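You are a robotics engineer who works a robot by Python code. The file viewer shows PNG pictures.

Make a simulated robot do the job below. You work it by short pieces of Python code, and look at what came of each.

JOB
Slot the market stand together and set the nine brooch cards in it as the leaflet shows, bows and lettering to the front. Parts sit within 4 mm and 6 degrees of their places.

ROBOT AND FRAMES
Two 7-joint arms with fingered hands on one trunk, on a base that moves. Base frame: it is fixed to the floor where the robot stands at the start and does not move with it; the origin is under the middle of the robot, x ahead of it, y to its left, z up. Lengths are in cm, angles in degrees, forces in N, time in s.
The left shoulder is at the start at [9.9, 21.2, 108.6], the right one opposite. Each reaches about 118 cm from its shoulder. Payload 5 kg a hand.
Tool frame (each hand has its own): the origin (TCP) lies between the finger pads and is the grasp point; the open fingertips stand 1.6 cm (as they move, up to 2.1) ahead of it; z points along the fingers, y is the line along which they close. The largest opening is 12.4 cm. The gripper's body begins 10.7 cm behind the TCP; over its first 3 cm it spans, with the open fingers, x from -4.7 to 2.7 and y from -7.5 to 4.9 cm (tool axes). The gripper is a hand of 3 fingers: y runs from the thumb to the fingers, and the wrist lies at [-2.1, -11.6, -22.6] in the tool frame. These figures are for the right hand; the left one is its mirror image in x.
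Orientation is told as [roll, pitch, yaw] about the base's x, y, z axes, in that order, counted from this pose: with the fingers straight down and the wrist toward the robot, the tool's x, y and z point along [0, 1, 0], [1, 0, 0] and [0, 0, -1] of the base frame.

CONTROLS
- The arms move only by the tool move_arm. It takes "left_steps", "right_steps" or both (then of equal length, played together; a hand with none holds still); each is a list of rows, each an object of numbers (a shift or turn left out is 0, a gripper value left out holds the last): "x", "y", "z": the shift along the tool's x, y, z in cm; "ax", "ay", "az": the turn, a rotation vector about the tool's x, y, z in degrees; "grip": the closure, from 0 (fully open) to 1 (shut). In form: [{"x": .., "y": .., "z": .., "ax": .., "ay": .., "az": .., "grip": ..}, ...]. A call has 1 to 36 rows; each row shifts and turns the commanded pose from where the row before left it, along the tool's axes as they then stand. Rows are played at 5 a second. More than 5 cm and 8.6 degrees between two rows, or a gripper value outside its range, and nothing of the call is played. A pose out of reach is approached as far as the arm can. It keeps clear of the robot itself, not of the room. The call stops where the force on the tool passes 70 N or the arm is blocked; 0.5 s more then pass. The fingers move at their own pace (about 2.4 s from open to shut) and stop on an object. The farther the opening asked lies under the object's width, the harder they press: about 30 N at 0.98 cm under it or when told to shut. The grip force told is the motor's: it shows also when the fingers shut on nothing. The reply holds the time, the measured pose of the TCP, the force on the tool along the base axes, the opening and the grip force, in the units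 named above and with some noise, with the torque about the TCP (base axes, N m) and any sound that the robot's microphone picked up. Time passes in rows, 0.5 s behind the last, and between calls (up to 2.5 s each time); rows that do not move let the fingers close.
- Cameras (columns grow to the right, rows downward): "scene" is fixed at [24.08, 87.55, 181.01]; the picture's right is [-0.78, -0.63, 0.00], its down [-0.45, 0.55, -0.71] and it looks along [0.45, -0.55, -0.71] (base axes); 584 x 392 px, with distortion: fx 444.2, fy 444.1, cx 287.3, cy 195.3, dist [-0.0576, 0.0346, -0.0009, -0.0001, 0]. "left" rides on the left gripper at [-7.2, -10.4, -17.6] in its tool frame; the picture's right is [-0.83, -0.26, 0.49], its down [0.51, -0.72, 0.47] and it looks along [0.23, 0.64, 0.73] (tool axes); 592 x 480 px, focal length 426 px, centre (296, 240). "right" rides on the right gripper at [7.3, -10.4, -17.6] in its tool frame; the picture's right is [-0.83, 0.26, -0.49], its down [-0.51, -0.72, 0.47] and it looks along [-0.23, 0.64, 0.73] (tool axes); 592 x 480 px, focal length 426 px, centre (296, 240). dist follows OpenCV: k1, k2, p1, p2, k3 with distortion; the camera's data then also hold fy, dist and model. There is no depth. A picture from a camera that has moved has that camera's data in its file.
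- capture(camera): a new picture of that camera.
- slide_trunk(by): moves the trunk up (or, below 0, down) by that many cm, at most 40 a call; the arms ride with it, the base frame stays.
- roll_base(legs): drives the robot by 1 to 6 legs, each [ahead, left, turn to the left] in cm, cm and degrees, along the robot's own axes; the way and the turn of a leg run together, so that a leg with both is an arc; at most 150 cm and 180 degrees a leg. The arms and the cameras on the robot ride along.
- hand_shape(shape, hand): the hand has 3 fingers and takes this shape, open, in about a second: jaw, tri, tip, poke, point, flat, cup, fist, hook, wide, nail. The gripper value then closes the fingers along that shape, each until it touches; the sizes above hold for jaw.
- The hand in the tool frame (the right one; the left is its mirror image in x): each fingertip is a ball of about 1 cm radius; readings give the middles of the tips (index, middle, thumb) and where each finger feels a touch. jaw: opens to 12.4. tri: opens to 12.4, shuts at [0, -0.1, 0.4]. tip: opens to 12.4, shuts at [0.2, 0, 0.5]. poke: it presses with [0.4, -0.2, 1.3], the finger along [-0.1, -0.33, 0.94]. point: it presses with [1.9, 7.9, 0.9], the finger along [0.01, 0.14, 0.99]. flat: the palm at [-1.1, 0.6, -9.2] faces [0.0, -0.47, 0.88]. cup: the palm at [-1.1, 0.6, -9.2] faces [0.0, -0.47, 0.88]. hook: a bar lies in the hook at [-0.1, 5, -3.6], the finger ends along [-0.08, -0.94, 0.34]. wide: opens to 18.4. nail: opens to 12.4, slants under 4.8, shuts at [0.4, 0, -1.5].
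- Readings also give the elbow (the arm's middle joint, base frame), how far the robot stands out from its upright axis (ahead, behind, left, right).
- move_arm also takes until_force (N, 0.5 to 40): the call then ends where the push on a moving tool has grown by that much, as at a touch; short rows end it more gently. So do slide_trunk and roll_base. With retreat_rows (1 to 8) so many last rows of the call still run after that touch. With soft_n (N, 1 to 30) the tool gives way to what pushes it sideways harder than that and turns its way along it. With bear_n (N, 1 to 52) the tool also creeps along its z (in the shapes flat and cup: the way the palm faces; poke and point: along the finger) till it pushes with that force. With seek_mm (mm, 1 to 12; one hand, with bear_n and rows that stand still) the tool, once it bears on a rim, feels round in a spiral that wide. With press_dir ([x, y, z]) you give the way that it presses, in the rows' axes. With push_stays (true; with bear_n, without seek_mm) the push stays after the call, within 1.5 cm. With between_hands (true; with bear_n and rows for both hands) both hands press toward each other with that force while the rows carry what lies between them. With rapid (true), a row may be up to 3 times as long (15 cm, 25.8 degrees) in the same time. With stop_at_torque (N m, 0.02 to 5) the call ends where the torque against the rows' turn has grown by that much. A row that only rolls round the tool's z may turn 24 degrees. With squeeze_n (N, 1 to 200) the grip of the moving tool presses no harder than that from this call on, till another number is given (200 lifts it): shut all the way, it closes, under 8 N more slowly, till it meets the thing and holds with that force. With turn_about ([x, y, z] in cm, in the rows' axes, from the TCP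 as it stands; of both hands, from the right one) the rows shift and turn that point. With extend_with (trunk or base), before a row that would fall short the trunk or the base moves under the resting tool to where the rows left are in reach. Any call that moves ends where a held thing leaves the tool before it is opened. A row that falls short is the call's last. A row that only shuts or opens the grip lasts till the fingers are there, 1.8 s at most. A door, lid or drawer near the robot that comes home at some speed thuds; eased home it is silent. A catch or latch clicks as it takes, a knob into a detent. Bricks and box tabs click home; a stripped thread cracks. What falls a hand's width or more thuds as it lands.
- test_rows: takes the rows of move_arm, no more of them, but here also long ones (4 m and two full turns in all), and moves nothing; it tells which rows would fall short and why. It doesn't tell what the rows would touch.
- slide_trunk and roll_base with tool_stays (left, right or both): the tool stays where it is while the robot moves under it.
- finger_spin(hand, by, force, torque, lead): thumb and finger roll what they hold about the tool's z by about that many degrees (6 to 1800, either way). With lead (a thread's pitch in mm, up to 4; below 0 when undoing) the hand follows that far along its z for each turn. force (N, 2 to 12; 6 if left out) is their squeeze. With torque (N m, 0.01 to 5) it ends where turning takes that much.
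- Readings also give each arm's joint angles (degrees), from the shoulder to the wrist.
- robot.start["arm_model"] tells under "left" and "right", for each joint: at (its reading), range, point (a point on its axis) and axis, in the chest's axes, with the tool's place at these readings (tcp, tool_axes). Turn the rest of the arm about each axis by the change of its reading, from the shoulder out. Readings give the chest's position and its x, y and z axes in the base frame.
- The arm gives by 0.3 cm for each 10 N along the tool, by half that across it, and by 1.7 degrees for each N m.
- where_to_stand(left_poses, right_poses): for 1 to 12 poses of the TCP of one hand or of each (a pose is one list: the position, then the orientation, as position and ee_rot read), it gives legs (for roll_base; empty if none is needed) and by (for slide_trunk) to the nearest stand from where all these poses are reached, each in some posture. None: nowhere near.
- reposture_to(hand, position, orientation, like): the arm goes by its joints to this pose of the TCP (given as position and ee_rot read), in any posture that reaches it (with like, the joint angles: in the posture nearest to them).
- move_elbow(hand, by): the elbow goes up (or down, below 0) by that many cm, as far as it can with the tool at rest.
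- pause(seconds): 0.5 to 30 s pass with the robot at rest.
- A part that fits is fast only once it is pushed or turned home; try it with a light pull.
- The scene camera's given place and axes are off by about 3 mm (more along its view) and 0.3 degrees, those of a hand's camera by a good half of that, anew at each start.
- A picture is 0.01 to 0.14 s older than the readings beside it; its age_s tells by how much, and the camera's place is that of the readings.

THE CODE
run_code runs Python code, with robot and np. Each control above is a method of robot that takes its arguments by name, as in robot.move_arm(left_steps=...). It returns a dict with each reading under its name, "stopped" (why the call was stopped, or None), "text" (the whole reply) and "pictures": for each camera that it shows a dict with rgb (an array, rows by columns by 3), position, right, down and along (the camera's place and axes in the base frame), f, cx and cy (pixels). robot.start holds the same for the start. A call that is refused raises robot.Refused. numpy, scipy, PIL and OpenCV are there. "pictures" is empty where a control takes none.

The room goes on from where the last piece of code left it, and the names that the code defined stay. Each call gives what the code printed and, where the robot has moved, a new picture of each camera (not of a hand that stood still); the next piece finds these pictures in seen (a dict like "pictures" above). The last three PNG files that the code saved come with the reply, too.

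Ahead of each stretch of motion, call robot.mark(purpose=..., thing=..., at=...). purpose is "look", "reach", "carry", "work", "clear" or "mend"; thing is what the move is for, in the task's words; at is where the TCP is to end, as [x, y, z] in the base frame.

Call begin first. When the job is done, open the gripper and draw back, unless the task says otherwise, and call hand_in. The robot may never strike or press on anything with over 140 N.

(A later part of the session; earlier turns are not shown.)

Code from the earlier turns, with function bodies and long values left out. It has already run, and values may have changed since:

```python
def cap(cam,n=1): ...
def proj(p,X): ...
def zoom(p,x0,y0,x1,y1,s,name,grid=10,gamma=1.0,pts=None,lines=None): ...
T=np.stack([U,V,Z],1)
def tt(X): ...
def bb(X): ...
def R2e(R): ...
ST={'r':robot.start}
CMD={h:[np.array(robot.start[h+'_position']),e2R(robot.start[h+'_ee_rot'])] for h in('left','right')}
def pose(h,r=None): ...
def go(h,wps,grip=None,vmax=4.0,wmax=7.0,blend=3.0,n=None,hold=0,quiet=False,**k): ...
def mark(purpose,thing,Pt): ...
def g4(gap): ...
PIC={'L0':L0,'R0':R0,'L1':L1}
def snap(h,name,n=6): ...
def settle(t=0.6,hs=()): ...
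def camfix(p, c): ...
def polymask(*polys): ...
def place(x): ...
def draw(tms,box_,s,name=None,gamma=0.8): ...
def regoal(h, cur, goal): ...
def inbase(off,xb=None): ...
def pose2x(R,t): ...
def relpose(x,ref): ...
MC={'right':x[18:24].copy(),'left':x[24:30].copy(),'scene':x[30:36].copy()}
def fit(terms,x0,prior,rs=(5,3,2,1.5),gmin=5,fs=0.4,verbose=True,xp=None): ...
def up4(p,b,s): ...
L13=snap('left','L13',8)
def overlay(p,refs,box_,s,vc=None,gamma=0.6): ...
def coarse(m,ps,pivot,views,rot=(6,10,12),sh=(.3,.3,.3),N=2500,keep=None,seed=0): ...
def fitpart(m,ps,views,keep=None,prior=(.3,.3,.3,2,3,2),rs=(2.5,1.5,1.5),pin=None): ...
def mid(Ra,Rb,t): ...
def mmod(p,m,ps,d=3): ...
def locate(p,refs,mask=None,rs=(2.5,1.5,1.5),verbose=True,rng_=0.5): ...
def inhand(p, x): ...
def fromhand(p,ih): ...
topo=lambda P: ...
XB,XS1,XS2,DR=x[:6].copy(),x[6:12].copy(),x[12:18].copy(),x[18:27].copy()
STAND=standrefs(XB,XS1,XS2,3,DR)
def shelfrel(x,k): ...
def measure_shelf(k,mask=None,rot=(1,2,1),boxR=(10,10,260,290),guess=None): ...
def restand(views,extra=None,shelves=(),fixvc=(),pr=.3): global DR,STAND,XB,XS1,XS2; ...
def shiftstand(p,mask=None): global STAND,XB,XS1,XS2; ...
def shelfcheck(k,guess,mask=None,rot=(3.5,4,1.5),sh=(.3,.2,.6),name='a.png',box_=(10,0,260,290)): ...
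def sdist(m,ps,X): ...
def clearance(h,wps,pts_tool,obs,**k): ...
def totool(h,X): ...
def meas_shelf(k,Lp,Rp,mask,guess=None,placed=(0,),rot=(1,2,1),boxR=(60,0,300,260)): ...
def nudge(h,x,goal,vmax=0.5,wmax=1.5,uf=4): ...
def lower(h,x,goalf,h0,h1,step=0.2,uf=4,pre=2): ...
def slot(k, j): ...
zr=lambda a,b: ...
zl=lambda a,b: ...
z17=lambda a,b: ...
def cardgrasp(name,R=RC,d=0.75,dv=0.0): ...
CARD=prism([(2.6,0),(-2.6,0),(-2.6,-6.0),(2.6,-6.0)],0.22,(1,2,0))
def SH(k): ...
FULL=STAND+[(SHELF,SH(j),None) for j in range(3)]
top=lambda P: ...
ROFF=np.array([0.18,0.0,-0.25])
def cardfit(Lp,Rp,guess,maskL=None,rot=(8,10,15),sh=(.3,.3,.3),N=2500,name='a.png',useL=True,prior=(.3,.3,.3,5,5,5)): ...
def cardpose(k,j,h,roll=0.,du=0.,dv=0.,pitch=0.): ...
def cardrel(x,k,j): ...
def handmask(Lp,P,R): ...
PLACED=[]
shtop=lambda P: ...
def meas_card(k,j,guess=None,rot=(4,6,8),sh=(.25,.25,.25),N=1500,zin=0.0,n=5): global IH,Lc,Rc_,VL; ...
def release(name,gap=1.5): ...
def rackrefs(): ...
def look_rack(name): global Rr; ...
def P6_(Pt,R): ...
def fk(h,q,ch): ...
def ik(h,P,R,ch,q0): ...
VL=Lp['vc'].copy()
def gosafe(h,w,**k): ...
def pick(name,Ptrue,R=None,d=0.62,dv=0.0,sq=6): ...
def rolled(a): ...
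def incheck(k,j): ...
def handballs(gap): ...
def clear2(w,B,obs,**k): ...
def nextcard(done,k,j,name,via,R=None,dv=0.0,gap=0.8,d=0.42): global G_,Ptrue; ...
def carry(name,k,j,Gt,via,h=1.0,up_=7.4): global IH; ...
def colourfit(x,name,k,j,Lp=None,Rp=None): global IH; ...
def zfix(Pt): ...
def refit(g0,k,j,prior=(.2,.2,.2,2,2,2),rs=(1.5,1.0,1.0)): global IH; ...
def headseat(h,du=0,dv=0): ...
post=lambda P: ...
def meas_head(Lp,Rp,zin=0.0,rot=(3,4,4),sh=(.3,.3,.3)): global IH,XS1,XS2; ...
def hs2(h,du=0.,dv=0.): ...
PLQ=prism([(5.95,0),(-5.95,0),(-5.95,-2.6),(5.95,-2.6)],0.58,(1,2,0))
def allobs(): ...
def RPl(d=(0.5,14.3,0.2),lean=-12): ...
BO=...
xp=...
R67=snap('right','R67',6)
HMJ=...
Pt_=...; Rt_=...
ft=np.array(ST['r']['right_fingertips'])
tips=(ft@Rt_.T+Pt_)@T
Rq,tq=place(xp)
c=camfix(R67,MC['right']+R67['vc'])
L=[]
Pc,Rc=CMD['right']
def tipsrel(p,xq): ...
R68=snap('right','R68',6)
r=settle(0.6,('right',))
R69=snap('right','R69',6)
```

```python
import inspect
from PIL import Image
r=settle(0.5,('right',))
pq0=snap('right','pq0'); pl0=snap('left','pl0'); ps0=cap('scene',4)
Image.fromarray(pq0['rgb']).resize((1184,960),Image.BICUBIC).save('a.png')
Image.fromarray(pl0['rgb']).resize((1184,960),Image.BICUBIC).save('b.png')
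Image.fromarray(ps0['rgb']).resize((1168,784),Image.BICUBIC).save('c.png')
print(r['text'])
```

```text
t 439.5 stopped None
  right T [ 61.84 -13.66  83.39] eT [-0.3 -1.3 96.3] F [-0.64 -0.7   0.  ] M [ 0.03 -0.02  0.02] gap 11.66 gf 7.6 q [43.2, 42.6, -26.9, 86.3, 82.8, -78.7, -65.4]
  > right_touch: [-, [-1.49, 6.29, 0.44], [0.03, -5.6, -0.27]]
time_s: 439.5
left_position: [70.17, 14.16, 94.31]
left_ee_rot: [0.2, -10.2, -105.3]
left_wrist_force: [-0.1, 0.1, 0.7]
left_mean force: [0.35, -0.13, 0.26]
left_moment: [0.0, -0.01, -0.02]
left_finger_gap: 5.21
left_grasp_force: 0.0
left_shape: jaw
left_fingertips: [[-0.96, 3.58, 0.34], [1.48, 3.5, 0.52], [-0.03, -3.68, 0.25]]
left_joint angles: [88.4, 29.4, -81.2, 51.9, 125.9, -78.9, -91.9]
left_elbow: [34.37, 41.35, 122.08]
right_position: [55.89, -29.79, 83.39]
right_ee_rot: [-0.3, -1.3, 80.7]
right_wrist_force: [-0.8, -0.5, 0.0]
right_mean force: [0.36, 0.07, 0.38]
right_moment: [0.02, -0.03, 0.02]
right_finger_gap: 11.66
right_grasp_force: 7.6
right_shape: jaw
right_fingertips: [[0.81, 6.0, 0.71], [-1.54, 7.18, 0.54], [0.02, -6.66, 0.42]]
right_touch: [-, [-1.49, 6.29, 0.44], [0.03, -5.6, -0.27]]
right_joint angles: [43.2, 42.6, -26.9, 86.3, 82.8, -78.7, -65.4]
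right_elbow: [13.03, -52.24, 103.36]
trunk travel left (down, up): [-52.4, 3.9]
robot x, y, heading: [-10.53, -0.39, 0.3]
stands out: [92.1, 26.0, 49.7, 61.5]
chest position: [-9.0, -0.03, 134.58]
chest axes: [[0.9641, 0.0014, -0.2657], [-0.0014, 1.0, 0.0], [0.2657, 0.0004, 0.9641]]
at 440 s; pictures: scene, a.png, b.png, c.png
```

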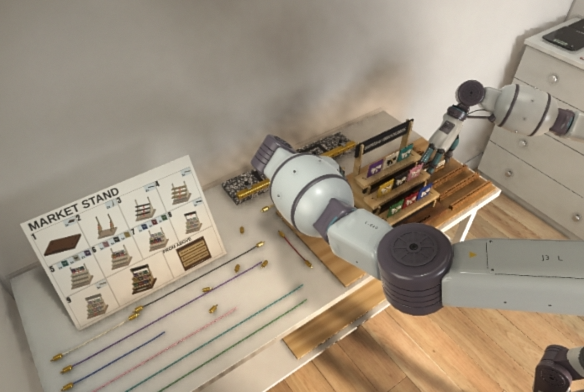

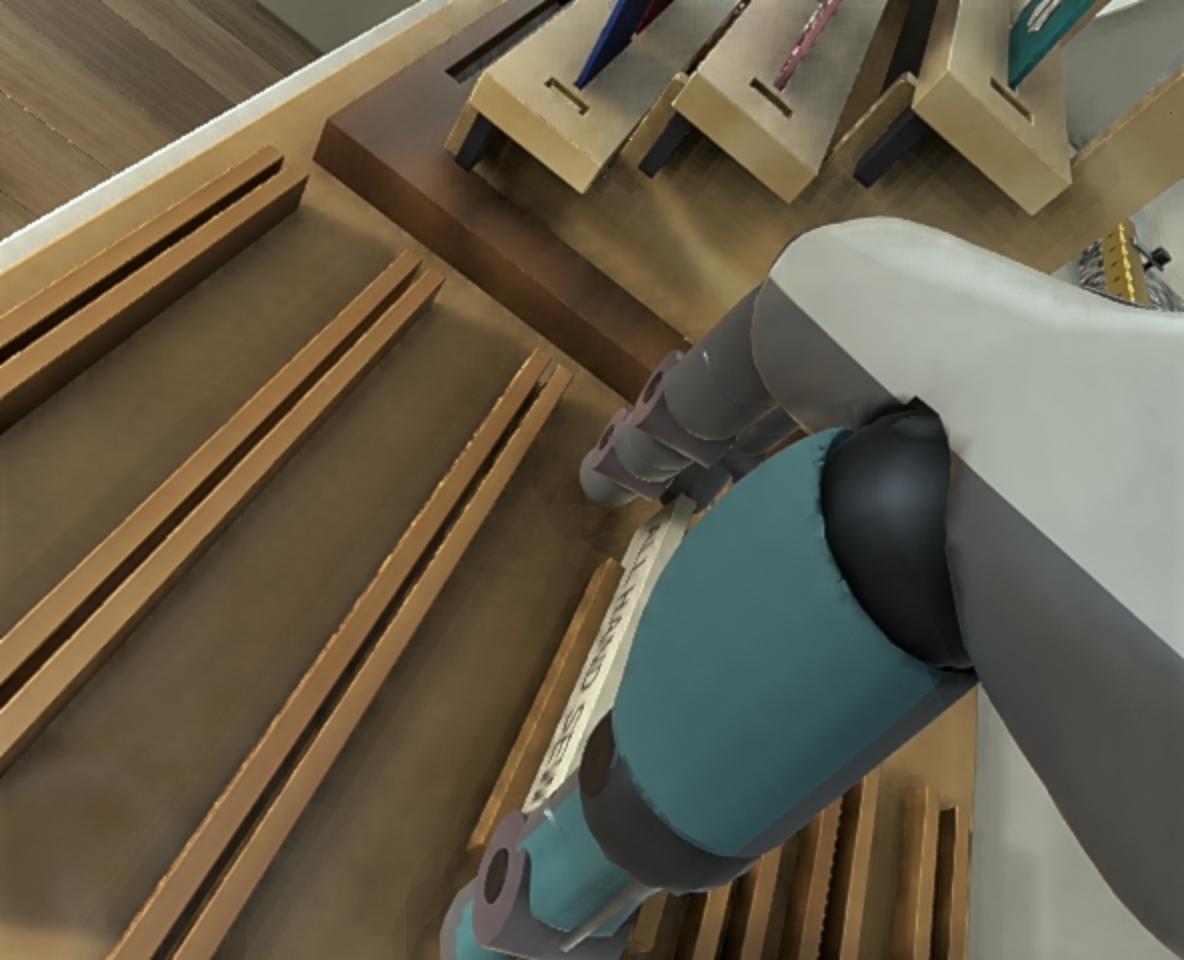

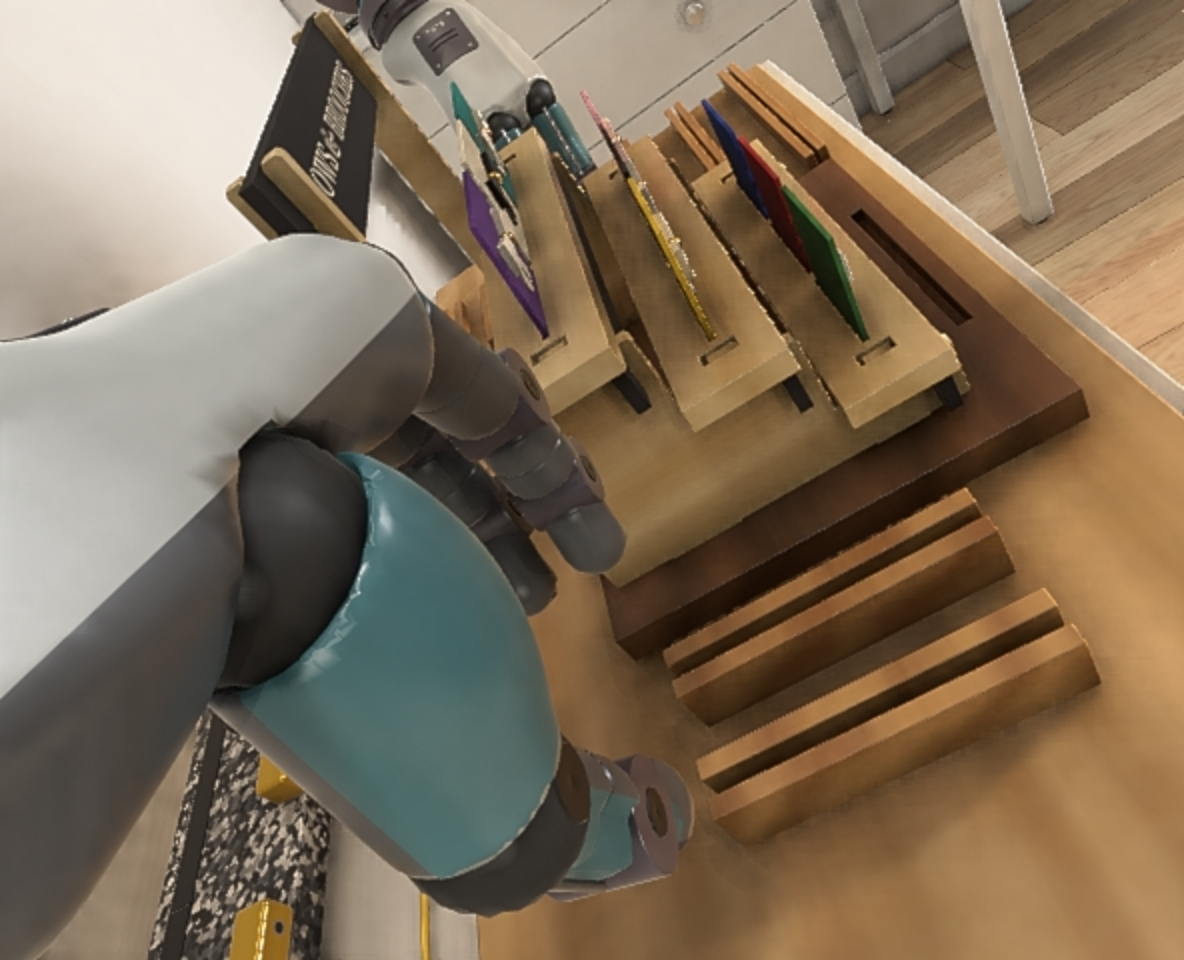

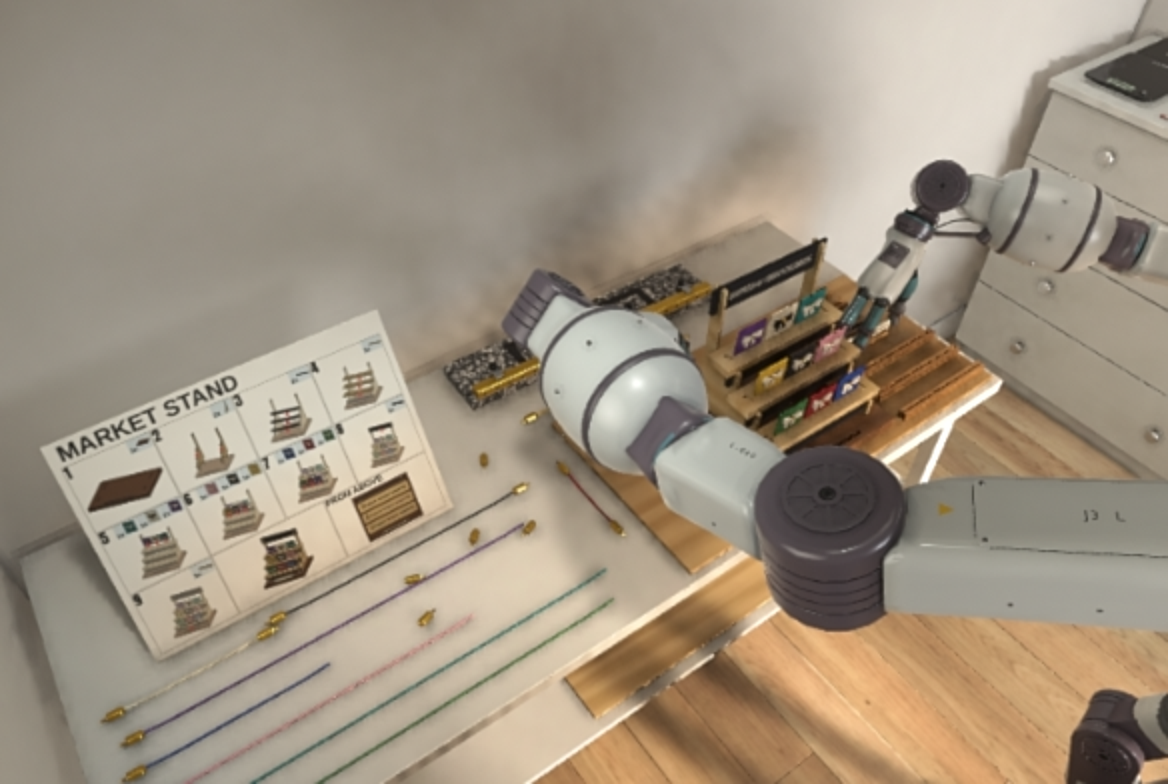

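```python
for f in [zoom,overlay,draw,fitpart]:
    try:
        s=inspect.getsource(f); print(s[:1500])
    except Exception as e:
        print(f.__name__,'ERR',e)
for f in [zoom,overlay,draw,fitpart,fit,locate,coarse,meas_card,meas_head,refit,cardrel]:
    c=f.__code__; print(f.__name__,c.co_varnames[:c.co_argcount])
xq=xp.copy(); xq[1]+=0.33
tipsrel(pq0,xq)
```

```text
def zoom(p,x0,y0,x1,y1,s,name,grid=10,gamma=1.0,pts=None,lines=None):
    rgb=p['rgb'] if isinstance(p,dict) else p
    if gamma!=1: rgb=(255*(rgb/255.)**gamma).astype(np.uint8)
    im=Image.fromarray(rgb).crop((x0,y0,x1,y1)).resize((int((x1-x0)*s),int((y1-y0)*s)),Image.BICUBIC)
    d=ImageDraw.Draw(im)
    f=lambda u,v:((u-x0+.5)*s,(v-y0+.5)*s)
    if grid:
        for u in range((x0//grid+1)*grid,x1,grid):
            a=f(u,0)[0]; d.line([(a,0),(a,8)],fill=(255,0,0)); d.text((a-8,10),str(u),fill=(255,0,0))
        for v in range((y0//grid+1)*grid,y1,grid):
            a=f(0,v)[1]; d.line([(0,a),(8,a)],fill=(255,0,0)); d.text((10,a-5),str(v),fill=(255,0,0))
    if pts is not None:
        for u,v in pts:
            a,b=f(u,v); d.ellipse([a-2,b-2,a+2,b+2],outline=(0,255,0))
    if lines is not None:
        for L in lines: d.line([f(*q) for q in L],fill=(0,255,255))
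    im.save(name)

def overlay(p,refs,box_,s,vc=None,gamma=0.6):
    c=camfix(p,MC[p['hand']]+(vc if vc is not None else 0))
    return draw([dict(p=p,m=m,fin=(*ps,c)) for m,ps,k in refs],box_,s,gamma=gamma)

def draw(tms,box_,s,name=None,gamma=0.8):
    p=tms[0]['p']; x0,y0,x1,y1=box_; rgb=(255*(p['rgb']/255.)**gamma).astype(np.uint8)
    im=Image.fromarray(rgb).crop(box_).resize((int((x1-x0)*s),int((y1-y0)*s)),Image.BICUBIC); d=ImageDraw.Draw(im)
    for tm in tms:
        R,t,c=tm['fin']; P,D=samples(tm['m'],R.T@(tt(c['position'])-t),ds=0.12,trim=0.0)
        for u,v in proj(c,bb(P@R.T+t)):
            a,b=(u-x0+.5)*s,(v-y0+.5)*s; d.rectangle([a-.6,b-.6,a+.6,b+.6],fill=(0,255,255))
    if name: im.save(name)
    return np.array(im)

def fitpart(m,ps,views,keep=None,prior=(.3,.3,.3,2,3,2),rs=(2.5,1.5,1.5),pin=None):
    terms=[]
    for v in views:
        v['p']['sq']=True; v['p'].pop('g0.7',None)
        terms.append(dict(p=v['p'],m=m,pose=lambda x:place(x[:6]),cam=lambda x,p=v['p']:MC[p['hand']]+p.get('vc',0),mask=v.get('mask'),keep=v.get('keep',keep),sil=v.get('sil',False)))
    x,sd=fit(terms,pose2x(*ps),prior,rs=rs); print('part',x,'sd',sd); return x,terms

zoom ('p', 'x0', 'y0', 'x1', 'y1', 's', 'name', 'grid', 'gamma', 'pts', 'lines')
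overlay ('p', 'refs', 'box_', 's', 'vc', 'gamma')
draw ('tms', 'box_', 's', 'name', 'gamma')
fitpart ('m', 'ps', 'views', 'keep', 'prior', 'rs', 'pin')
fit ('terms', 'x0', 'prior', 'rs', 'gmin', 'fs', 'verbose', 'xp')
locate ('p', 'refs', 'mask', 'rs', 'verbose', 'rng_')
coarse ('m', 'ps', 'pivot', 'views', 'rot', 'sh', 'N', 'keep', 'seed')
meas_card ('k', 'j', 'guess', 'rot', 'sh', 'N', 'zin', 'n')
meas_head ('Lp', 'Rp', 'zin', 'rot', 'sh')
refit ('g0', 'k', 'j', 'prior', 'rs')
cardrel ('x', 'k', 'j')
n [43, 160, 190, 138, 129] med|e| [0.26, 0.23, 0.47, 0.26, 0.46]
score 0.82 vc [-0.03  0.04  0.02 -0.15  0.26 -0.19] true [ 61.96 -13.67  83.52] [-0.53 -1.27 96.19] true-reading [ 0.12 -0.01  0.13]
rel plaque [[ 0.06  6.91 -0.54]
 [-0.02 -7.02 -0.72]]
at 440 s; pictures: a.png
```

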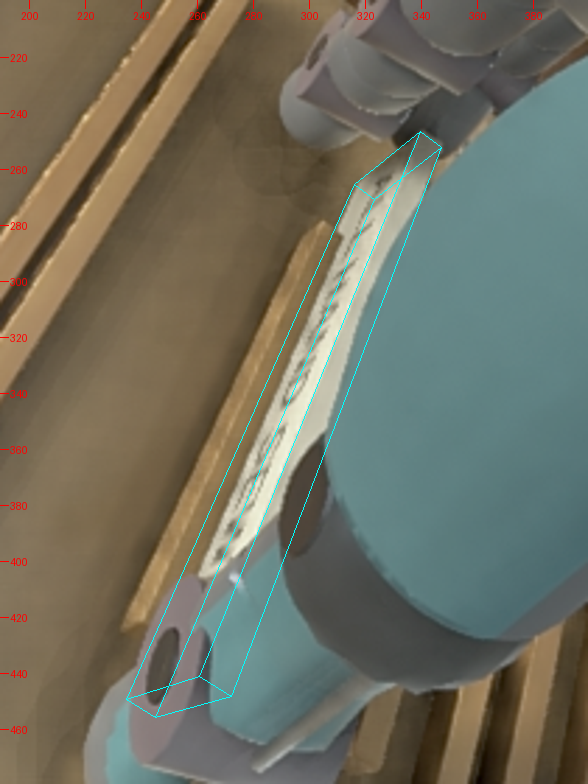

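```python
ims=[]
for n in ['R67','R68','R69','pq0']:
    p=PIC[n]; print(n,tt(p['tcp'][0]))
    ims.append(up4(p,(220,225,370,450),3.2))
Image.fromarray(np.hstack(ims)).save('a.png')
```

```text
R67 [ 61.96 -13.52  85.26]
R68 [ 61.84 -13.63  83.33]
R69 [ 61.84 -13.66  83.39]
pq0 [ 61.84 -13.66  83.39]
at 440 s; pictures: a.png
```

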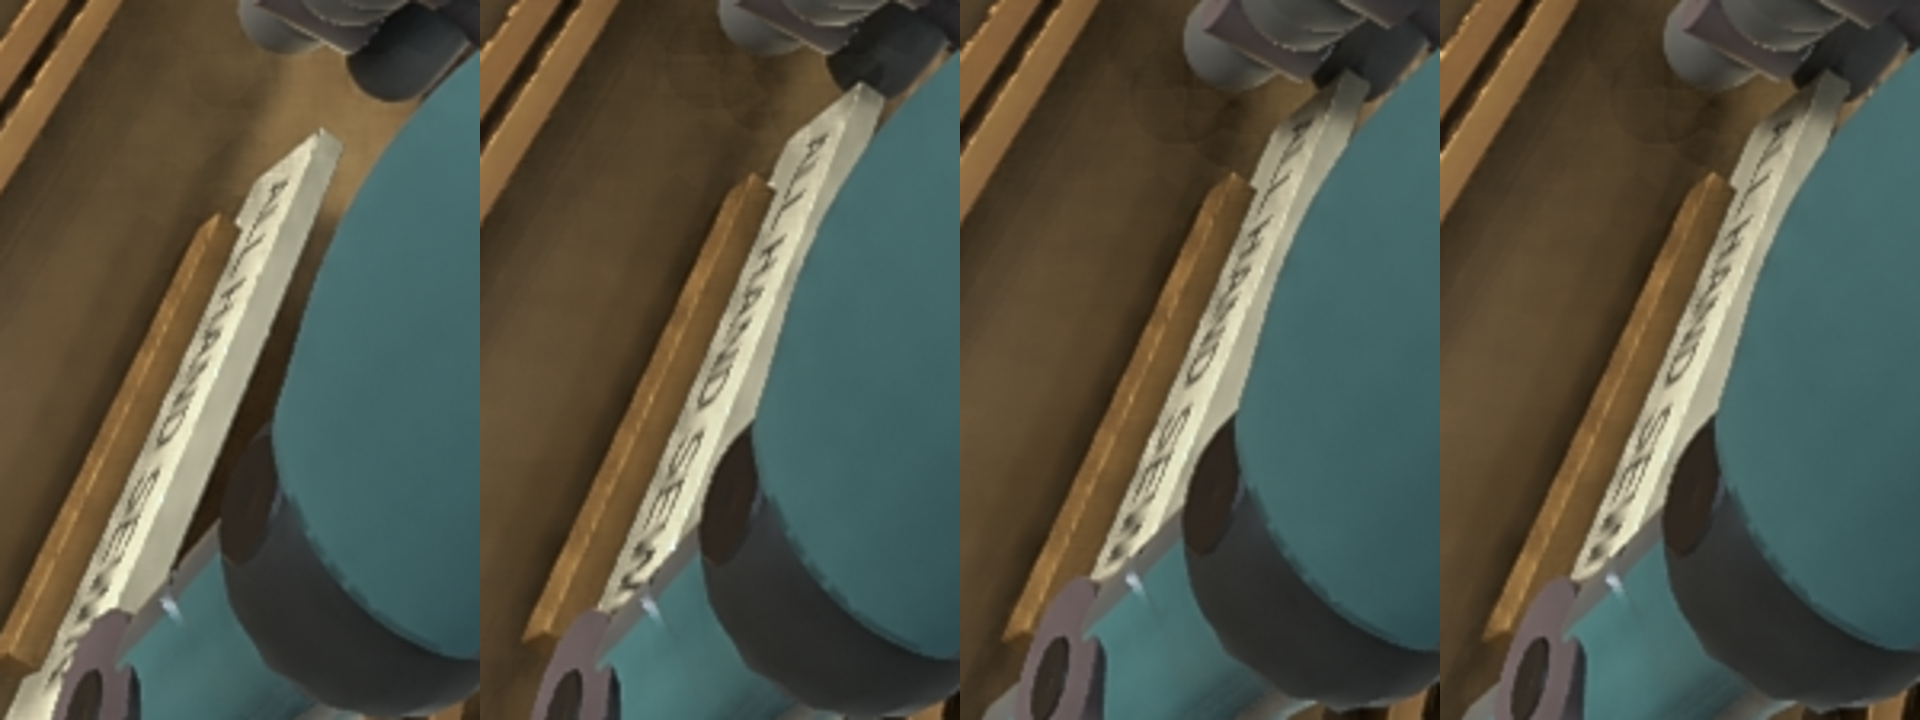

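```python
Pc,Rc=CMD['right']; print(tt(Pc),R2e(T.T@Rc))
mark('carry','plaque',[47.5,9.7,86.0])
r=go('right',[(Pc+np.array([0,0,3.6]),Rc)],vmax=0.9,until_force=8)
r=settle(0.5,('right',)); print(r['right_fingertips'])
pq1=snap('right','pq1')
Image.fromarray(np.hstack([up4(PIC['pq0'],(220,225,370,450),4),up4(pq1,(220,225,370,450),4)])).save('a.png')
```

```text
[ 61.65 -13.63  83.48] [-0.08 -1.45 96.29]
t 441.5 stopped None
  right T [ 61.78 -13.42  87.01] eT [-0.2 -1.1 96.2] F [ 0.01 -0.41 -1.  ] M [-0.02  0.02  0.  ] gap 11.66 gf 7.8 q [44.6, 43.7, -26.2, 89.1, 83.6, -80.7, -62.4]
  > right_touch: [-, [-1.36, 6.2, 0.41], [-0.05, -5.55, -0.28]]
  > right joints allow a turn about the tool's z of: [210.0, -130.0]
   err T [ 0.12  0.21 -0.07] [-0.34 -0.16 -0.1 ]
t 442.1 stopped None
  right T [ 61.78 -13.44  86.99] eT [-0.2 -1.1 96.2] F [-0.12  0.07 -1.4 ] M [ 0.01 -0.01 -0.01] gap 11.66 gf 8.3 q [44.6, 43.7, -26.2, 89.1, 83.6, -80.7, -62.4]
  > right_touch: [-, [-1.35, 6.28, 0.35], [0.0, -5.56, -0.34]]
[[0.81, 6.0, 0.71], [-1.54, 7.18, 0.54], [0.02, -6.66, 0.42]]
at 442 s; pictures: scene, right, a.png
```

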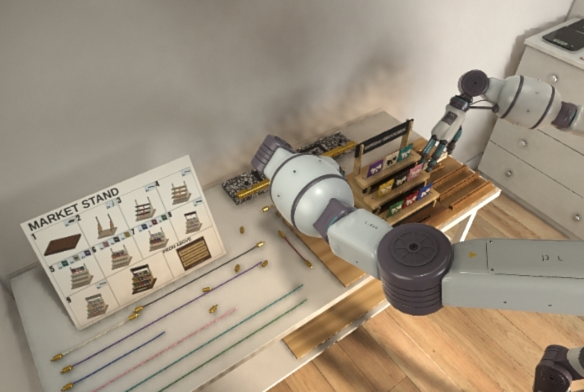

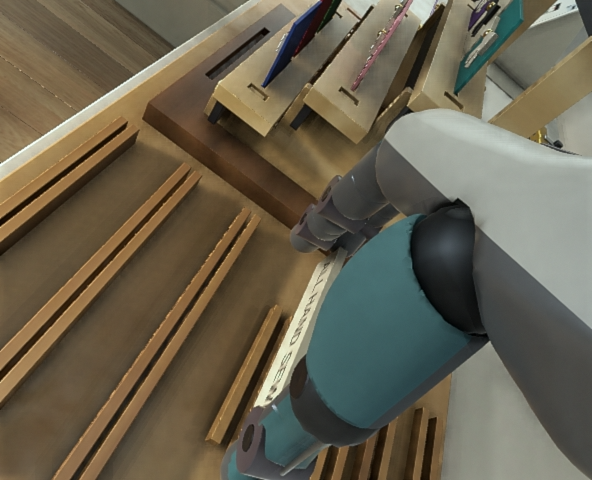

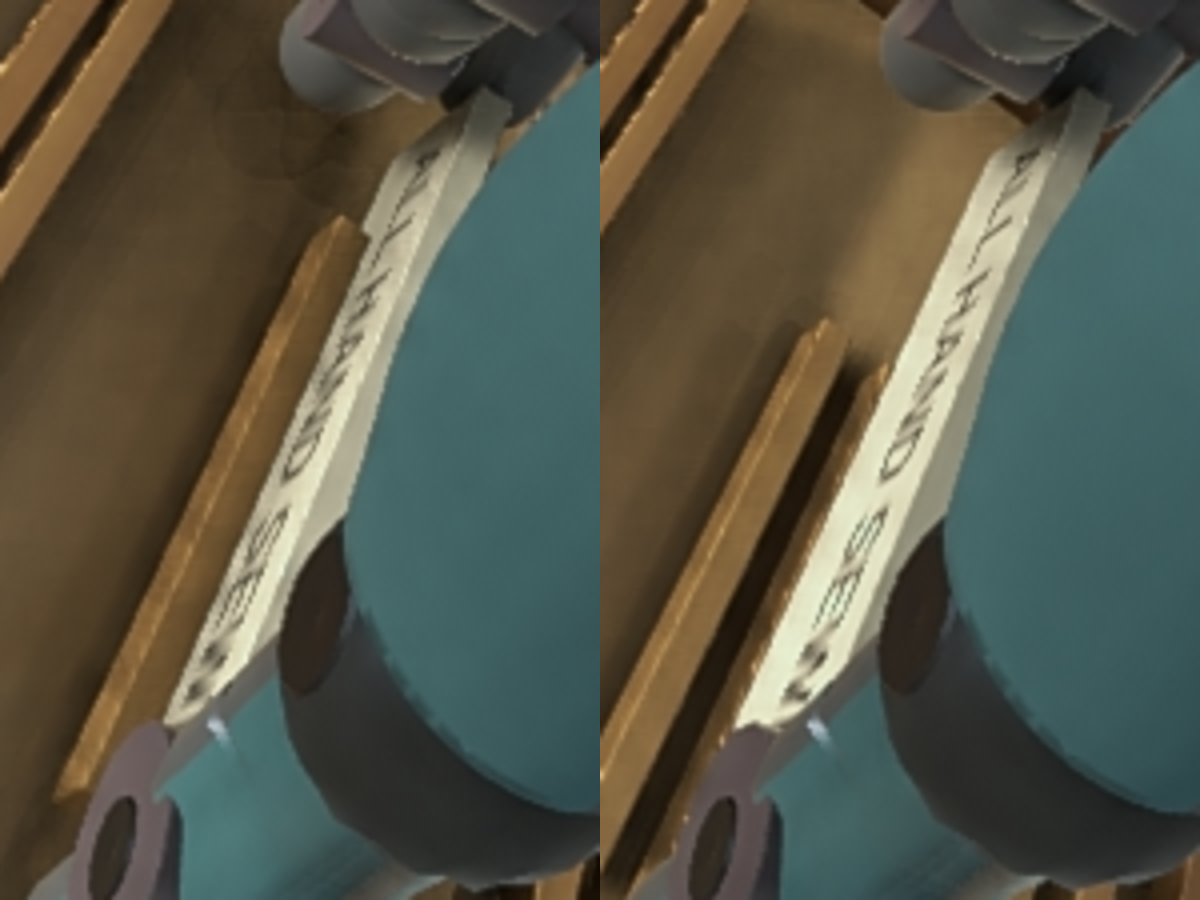

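```python
ih0=inhand(pq0,xq)
pq1['hm']=HMJ
Pt1,Rt1=locate(pq1,[STAND[0]]+FULL[6:],mask=np.max([mmod(pq1,CARD,ps,5) for ps in PLACED],0))
g=fromhand(pq1,ih0); print(pose2x(*g))
# hand mask for this grip
HMQ=polymask([(0,480),(225,480),(222,455),(238,440),(243,418),(256,404),(268,400),(290,385),(296,358),(305,352),(308,320),(320,290),(335,268),(352,250),(346,246),(335,246),(318,254),(297,252),(289,238),(296,222),(310,203),(335,175),(380,140),(395,115),(430,106),(480,120),(530,145),(592,155),(592,480)])
pq1['hm']=HMQ
x1,tms=fitpart(PLQ,g,[dict(p=pq1)],prior=(.1,.1,.05,.5,3,.5),rs=(2,1.5,1.5))
draw(tms,(215,225,375,470),4,'a.png',gamma=0.8)
print(relpose(x1,g))
```

```text
n [271, 291, 213, 184] med|e| [0.28, 0.5, 0.16, 0.18]
score 0.84 vc [ 0.09 -0.14 -0.09 -0.17  0.18 -0.28] true [ 61.91 -13.52  87.19] [-0.53 -1.06 96.25] true-reading [ 0.13 -0.08  0.2 ]
[np.float64(62.624028565057365), np.float64(-13.114145482222535), np.float64(87.3515151634699), np.float64(-0.10730782325082922), np.float64(0.19067054116535936), np.float64(0.14721066966594618)]
n [78] med|e| [0.11]
part [ 62.61 -13.09  87.35   0.01   0.77  -0.02] sd [0.02 0.07 0.05 0.43 0.28 0.18]
(array([-0.01,  0.02,  0.  ]), array([ 0.11,  0.58, -0.17]))
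at 442 s; pictures: a.png
```

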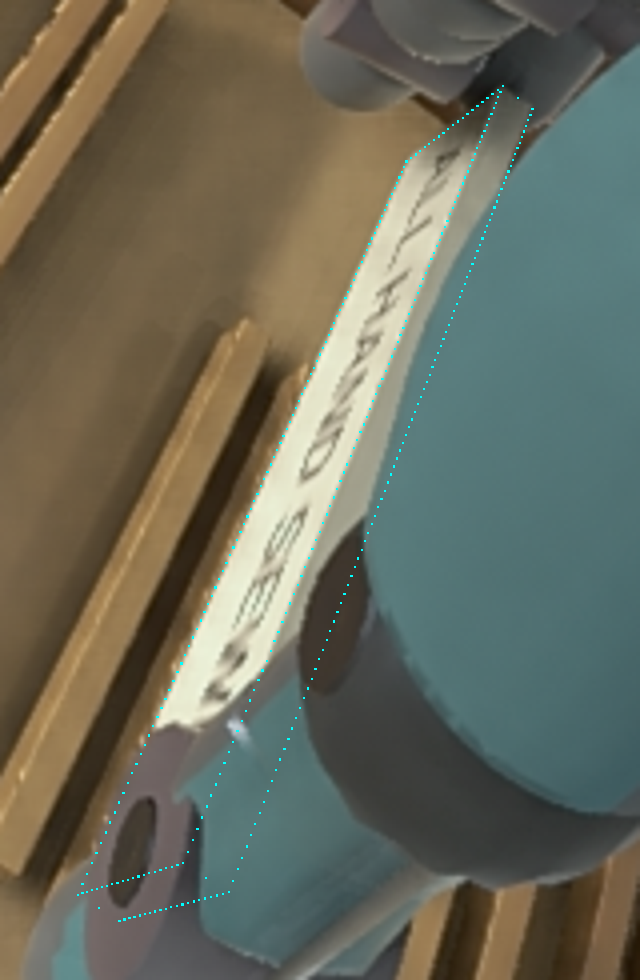

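```python
IHQ=inhand(pq1,x1)
def plq_goal(h):
    R,t=inbase([-4.55,0,0]); return R,t+R@np.array([0,0,2.6+h])
print(plq_goal(0), XB)
P,R=pose('right'); Pc,Rc=CMD['right']
Ph,Rh=regoal('right',place(x1),plq_goal(1.2)); print(tt(Ph),R2e(T.T@Rh))
w=[(bb([56,-12.5,88.3]),Rc),(bb([46,-8,88.8]),mid(Rc,Rh,.4)),(bb([45.8,6.5,88.2]),Rh),(Ph,Rh)]
print(BO.round(1))
obs=allobs(); print(len(obs))
print(clear2(w,BO,obs,vmax=2.6,blend=5))
Ps_,Rs_=regoal('right',place(x1),plq_goal(-0.9))
X=(BO[:,:3]@Rs_.T+Ps_)@T-ROFF
for i,(m,q) in enumerate(obs):
    d=sdist(m,q,X)-BO[:,3]
    if d.min()<2.5: print(i,d.min().round(2),BO[d.argmin()].round(1))
```

```text
(array([[ 1.,  0., -0.],
       [-0.,  1.,  0.],
       [ 0., -0.,  1.]]), array([48.31, 10.08, 85.39])) [52.86 10.06 82.79 -0.11 -0.08 -0.12]
[47.48  9.73 86.21] [-1.03 -0.89 96.12]
[[  0.5   7.1   0.4   1. ]
 [  0.5   7.   -2.    1.2]
 [  0.5   6.3  -5.    1.2]
 [  0.4   4.5  -9.5   1.4]
 [ -1.6   6.   -4.5   1.2]
 [ -1.6   3.   -4.    1.2]
 [  0.   -7.2   0.3   1.2]
 [  0.   -7.   -2.    1.3]
 [  0.   -6.   -5.5   1.4]
 [  7.3 -10.4 -17.6   2.5]
 [ -1.    0.  -12.    3.8]
 [ -1.   -4.  -12.    3.8]]
18
[3.9 3.6 3.1 2.6 1.7 1.5 2.1 3.5 4.4 4.4 4.4 3.5 2.6 2.  1.5 1.2]
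0 1.48 [ 0.  -7.2  0.3  1.2]
2 1.54 [ 0.  -7.  -2.   1.3]
5 1.09 [ 0.  -7.  -2.   1.3]
14 2.06 [ -1.   -4.  -12.    3.8]
15 2.33 [ -1.   -4.  -12.    3.8]
at 442 s; pictures: none, as the robot has not moved
```

```python
BQ=np.vstack([BO,[[-1.54,7.18,0.54,1.0],[-1.6,7.0,-2,1.2],[-1.6,6.3,-5,1.2],[-1.7,4.5,-9.5,1.4]]])
w=[(bb([55,-13.2,88.2]),Rc),(bb([45.6,-9.5,88.6]),mid(Rc,Rh,.4)),(bb([45.4,7.0,88.0]),Rh),(Ph,Rh)]
cl=clear2(w,BQ,obs,vmax=2.6,blend=5); print(cl)
X=(BQ[:,:3]@Rs_.T+Ps_)@T-ROFF
for i,(m,q) in enumerate(obs):
    d=sdist(m,q,X)-BQ[:,3]
    if d.min()<1.5: print(i,d.min().round(2),BQ[d.argmin()].round(1))
if cl.min()>0.6:
    mark('carry','plaque',tt(Ph))
    r=gosafe('right',w,vmax=2.6,blend=5)
    r=settle(0.5,('right',))
    pq2=snap('right','pq2'); pl2=snap('left','pl2')
    Image.fromarray(pq2['rgb']).resize((1184,960),Image.BICUBIC).save('a.png')
    Image.fromarray(up4(pl2,(330,20,592,240),4.5)).save('b.png')
```

```text
[4.1 3.7 3.5 3.1 2.5 1.7 1.4 1.8 2.8 3.3 3.5 3.5 3.4 3.  2.2 1.6 1.2]
0 1.48 [ 0.  -7.2  0.3  1.2]
5 1.09 [ 0.  -7.  -2.   1.3]
t 445.9 stopped None
  right T [47.61  9.8  85.85] eT [-0.9 -0.9 96.2] F [-0.23  0.45 -0.2 ] M [-0.01 -0.01 -0.01] gap 11.66 gf 7.9 q [43.3, 30.2, -38.5, 105.9, 63.8, -75.9, -36.9]
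  > right_touch: [-, [-1.46, 6.29, 0.34], [-0.04, -5.54, -0.36]]
  > right joints allow a turn about the tool's z of: [170.0, -170.0]
   err T [ 0.13  0.07 -0.36] [-0.01  0.13  0.09]
t 446.4 stopped None
  right T [47.64  9.85 85.82] eT [-1.1 -0.9 96.2] F [ 0.33 -0.43  0.2 ] M [ 0.02 -0.01 -0.01] gap 11.66 gf 8.1 q [43.3, 30.2, -38.5, 105.9, 63.7, -75.8, -37.0]
  > right_touch: [-, [-1.33, 6.31, 0.34], [-0.01, -5.59, -0.34]]
at 446 s; pictures: scene, right, a.png, b.png
```

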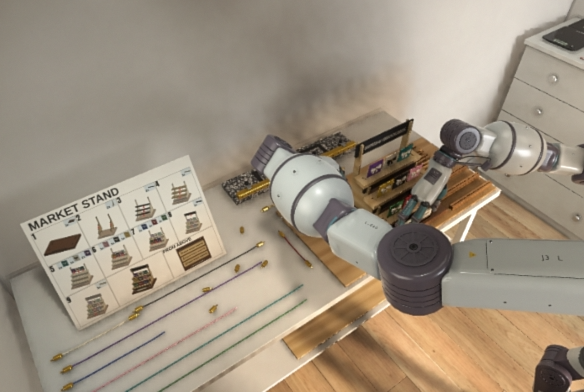

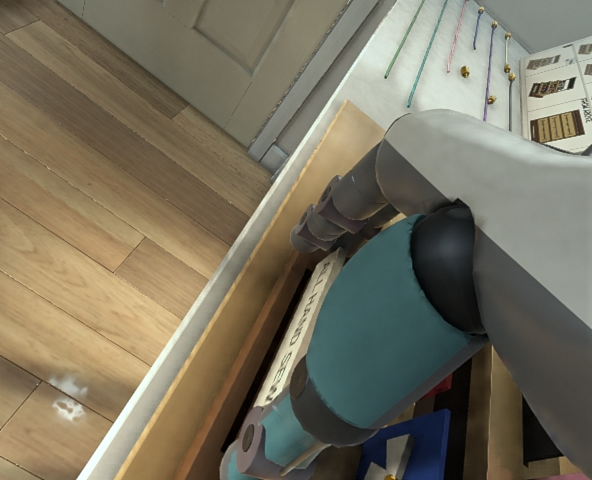

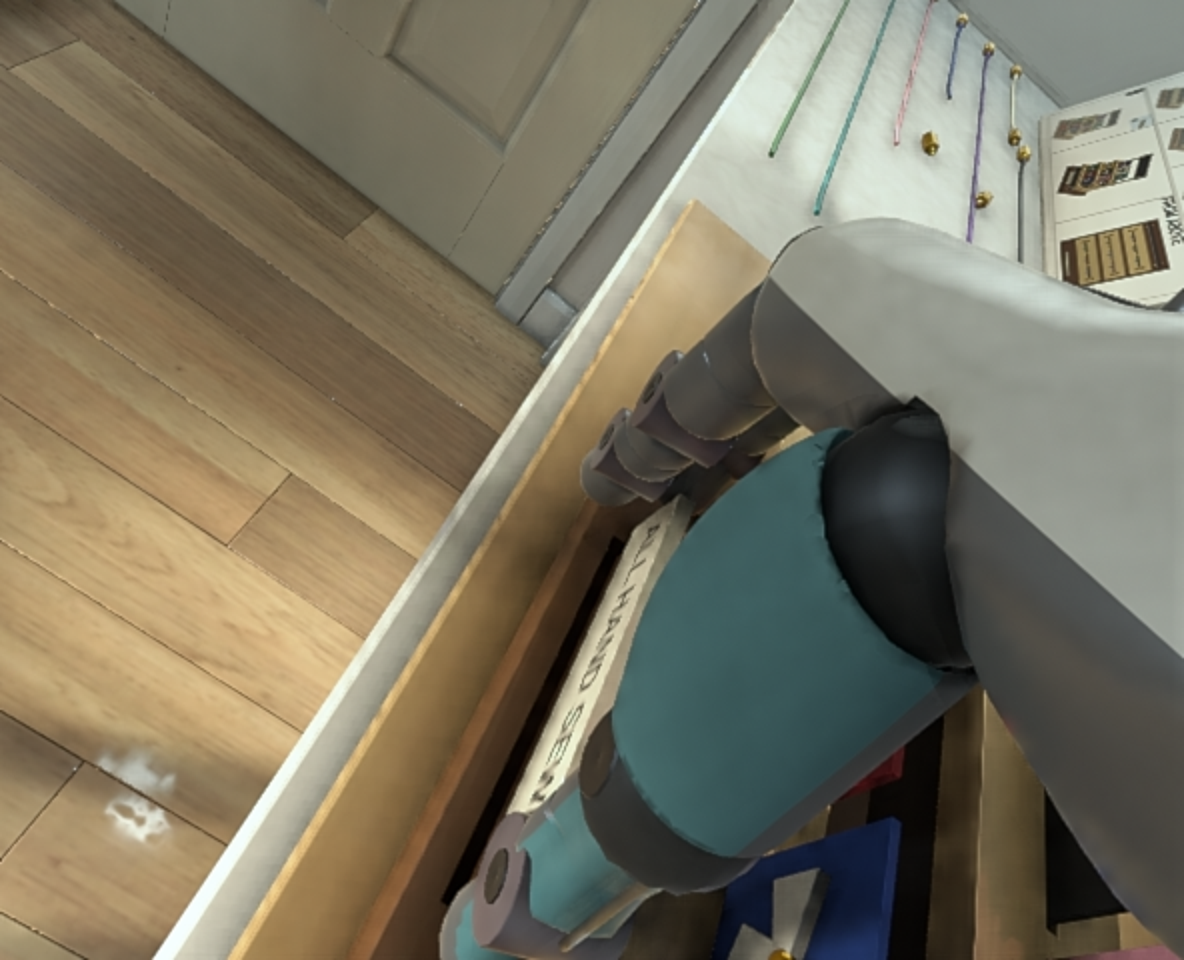

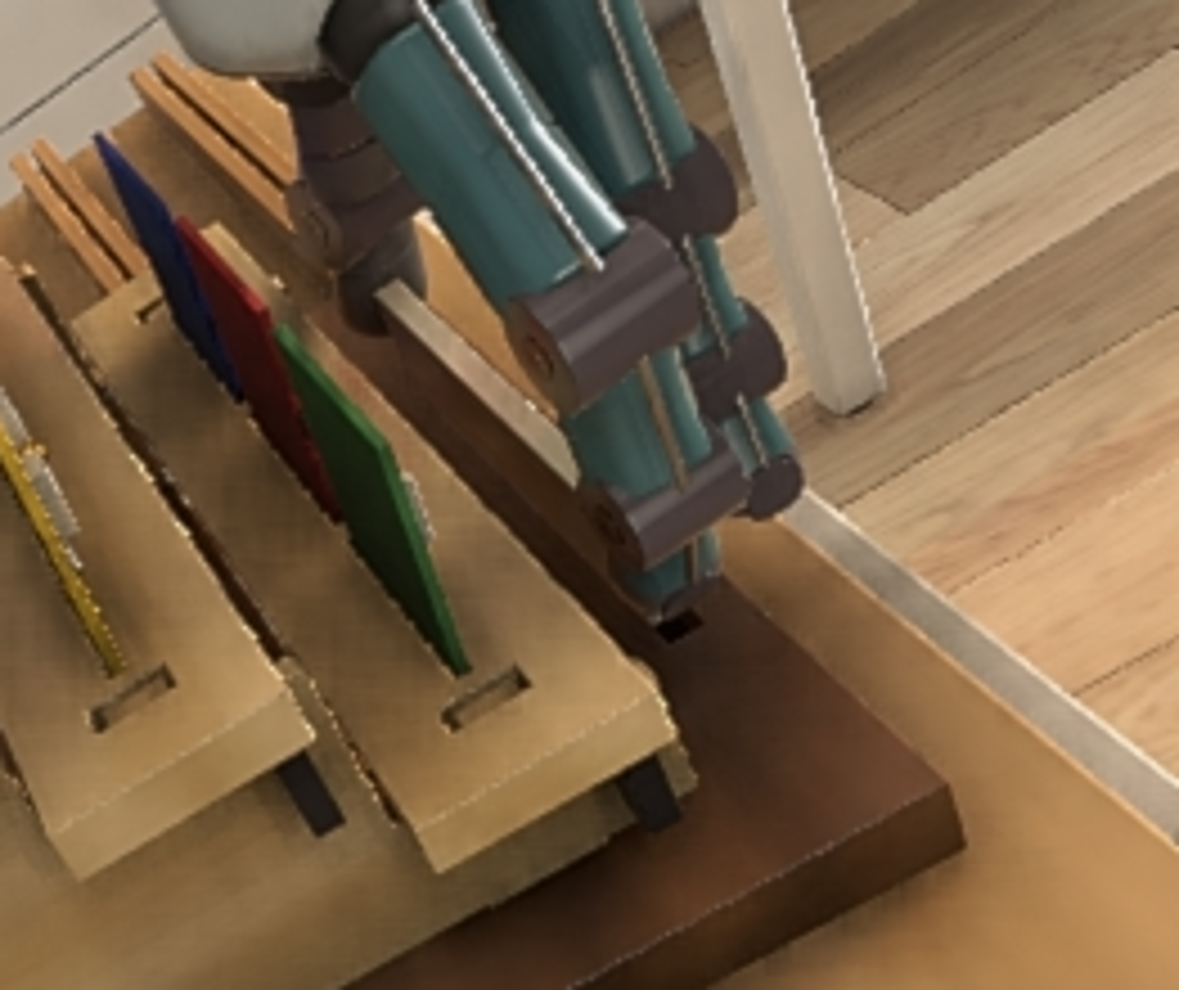

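```python
pq2['hm']=HMQ; pl2['hm']=L13['hm']; pl2['vc']=VL
print(len(STAND[0][0]['E']))
for e in STAND[0][0]['E']: print(e[0].round(2),e[1].round(2))
refs=[STAND[0]]+FULL[6:7]+[(CARD,PLACED[-1],None)]
print([ (ps[1].round(1)) for m,ps,k in FULL], [ps[1].round(1) for ps in PLACED])
pq2['vc']=np.zeros(6)
g=fromhand(pq2,IHQ); print(np.round(pose2x(*g),2))
Image.fromarray(overlay(pq2,[STAND[0]]+FULL[1:]+[(CARD,ps,None) for ps in PLACED]+[(PLQ,g,None)],(150,220,592,480),3.2,gamma=0.5)).save('a.png')
Image.fromarray(overlay(pl2,[STAND[0],(PLQ,g,None)],(390,60,560,230),6,vc=VL,gamma=0.55)).save('b.png')
```

```text
24
[-1.23 -9.83  0.  ] [ 1.23 -9.83  0.  ]
[ 1.23 -9.83  0.  ] [ 1.23 -9.17  0.  ]
[ 1.23 -9.17  0.  ] [-1.23 -9.17  0.  ]
[-1.23 -9.17  0.  ] [-1.23 -9.83  0.  ]
[ 7.67 -9.83  0.  ] [11.33 -9.83  0.  ]
[11.33 -9.83  0.  ] [11.33 -9.17  0.  ]
[11.33 -9.17  0.  ] [ 7.67 -9.17  0.  ]
[ 7.67 -9.17  0.  ] [ 7.67 -9.83  0.  ]
[-1.23  9.17  0.  ] [1.23 9.17 0.  ]
[1.23 9.17 0.  ] [1.23 9.83 0.  ]
[1.23 9.83 0.  ] [-1.23  9.83  0.  ]
[-1.23  9.83  0.  ] [-1.23  9.17  0.  ]
[7.67 9.17 0.  ] [11.33  9.17  0.  ]
[11.33  9.17  0.  ] [11.33  9.83  0.  ]
[11.33  9.83  0.  ] [7.67 9.83 0.  ]
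[7.67 9.83 0.  ] [7.67 9.17 0.  ]
[-4.88 -6.03  0.  ] [-4.22 -6.03  0.  ]
[-4.22 -6.03  0.  ] [-4.22  6.03  0.  ]
[-4.22  6.03  0.  ] [-4.88  6.03  0.  ]
[-4.88  6.03  0.  ] [-4.88 -6.03  0.  ]
[ -5.8 -12.5   0. ] [ 15.  -12.5   0. ]
[ 15.  -12.5   0. ] [15.  12.5  0. ]
[15.  12.5  0. ] [-5.8 12.5  0. ]
[-5.8 12.5  0. ] [ -5.8 -12.5   0. ]
[array([52.9, 10.1, 82.8]), array([50. ,  0.5, 82.8]), array([50.1, 19.5, 82.8]), array([51.1, 10. , 85.7]), array([56. , 10.1, 89.7]), array([61. , 10. , 93.7]), array([52.6, 10. , 85.8]), array([57.6, 10. , 89.8]), array([62.6, 10. , 93.8])] [array([ 62.6,  16. , 100. ]), array([ 62.6,  10. , 100. ]), array([ 62.6,   4.1, 100. ]), array([57.6,  4.1, 96. ]), array([57.6, 10. , 96. ]), array([57.6, 16. , 96. ]), array([52.6,  4.1, 92. ]), array([52.6, 10. , 92. ]), array([52.6, 16. , 92. ])]
[48.31 10.15 86.12 -0.03  0.34 -0.08]
at 446 s; pictures: a.png, b.png
```

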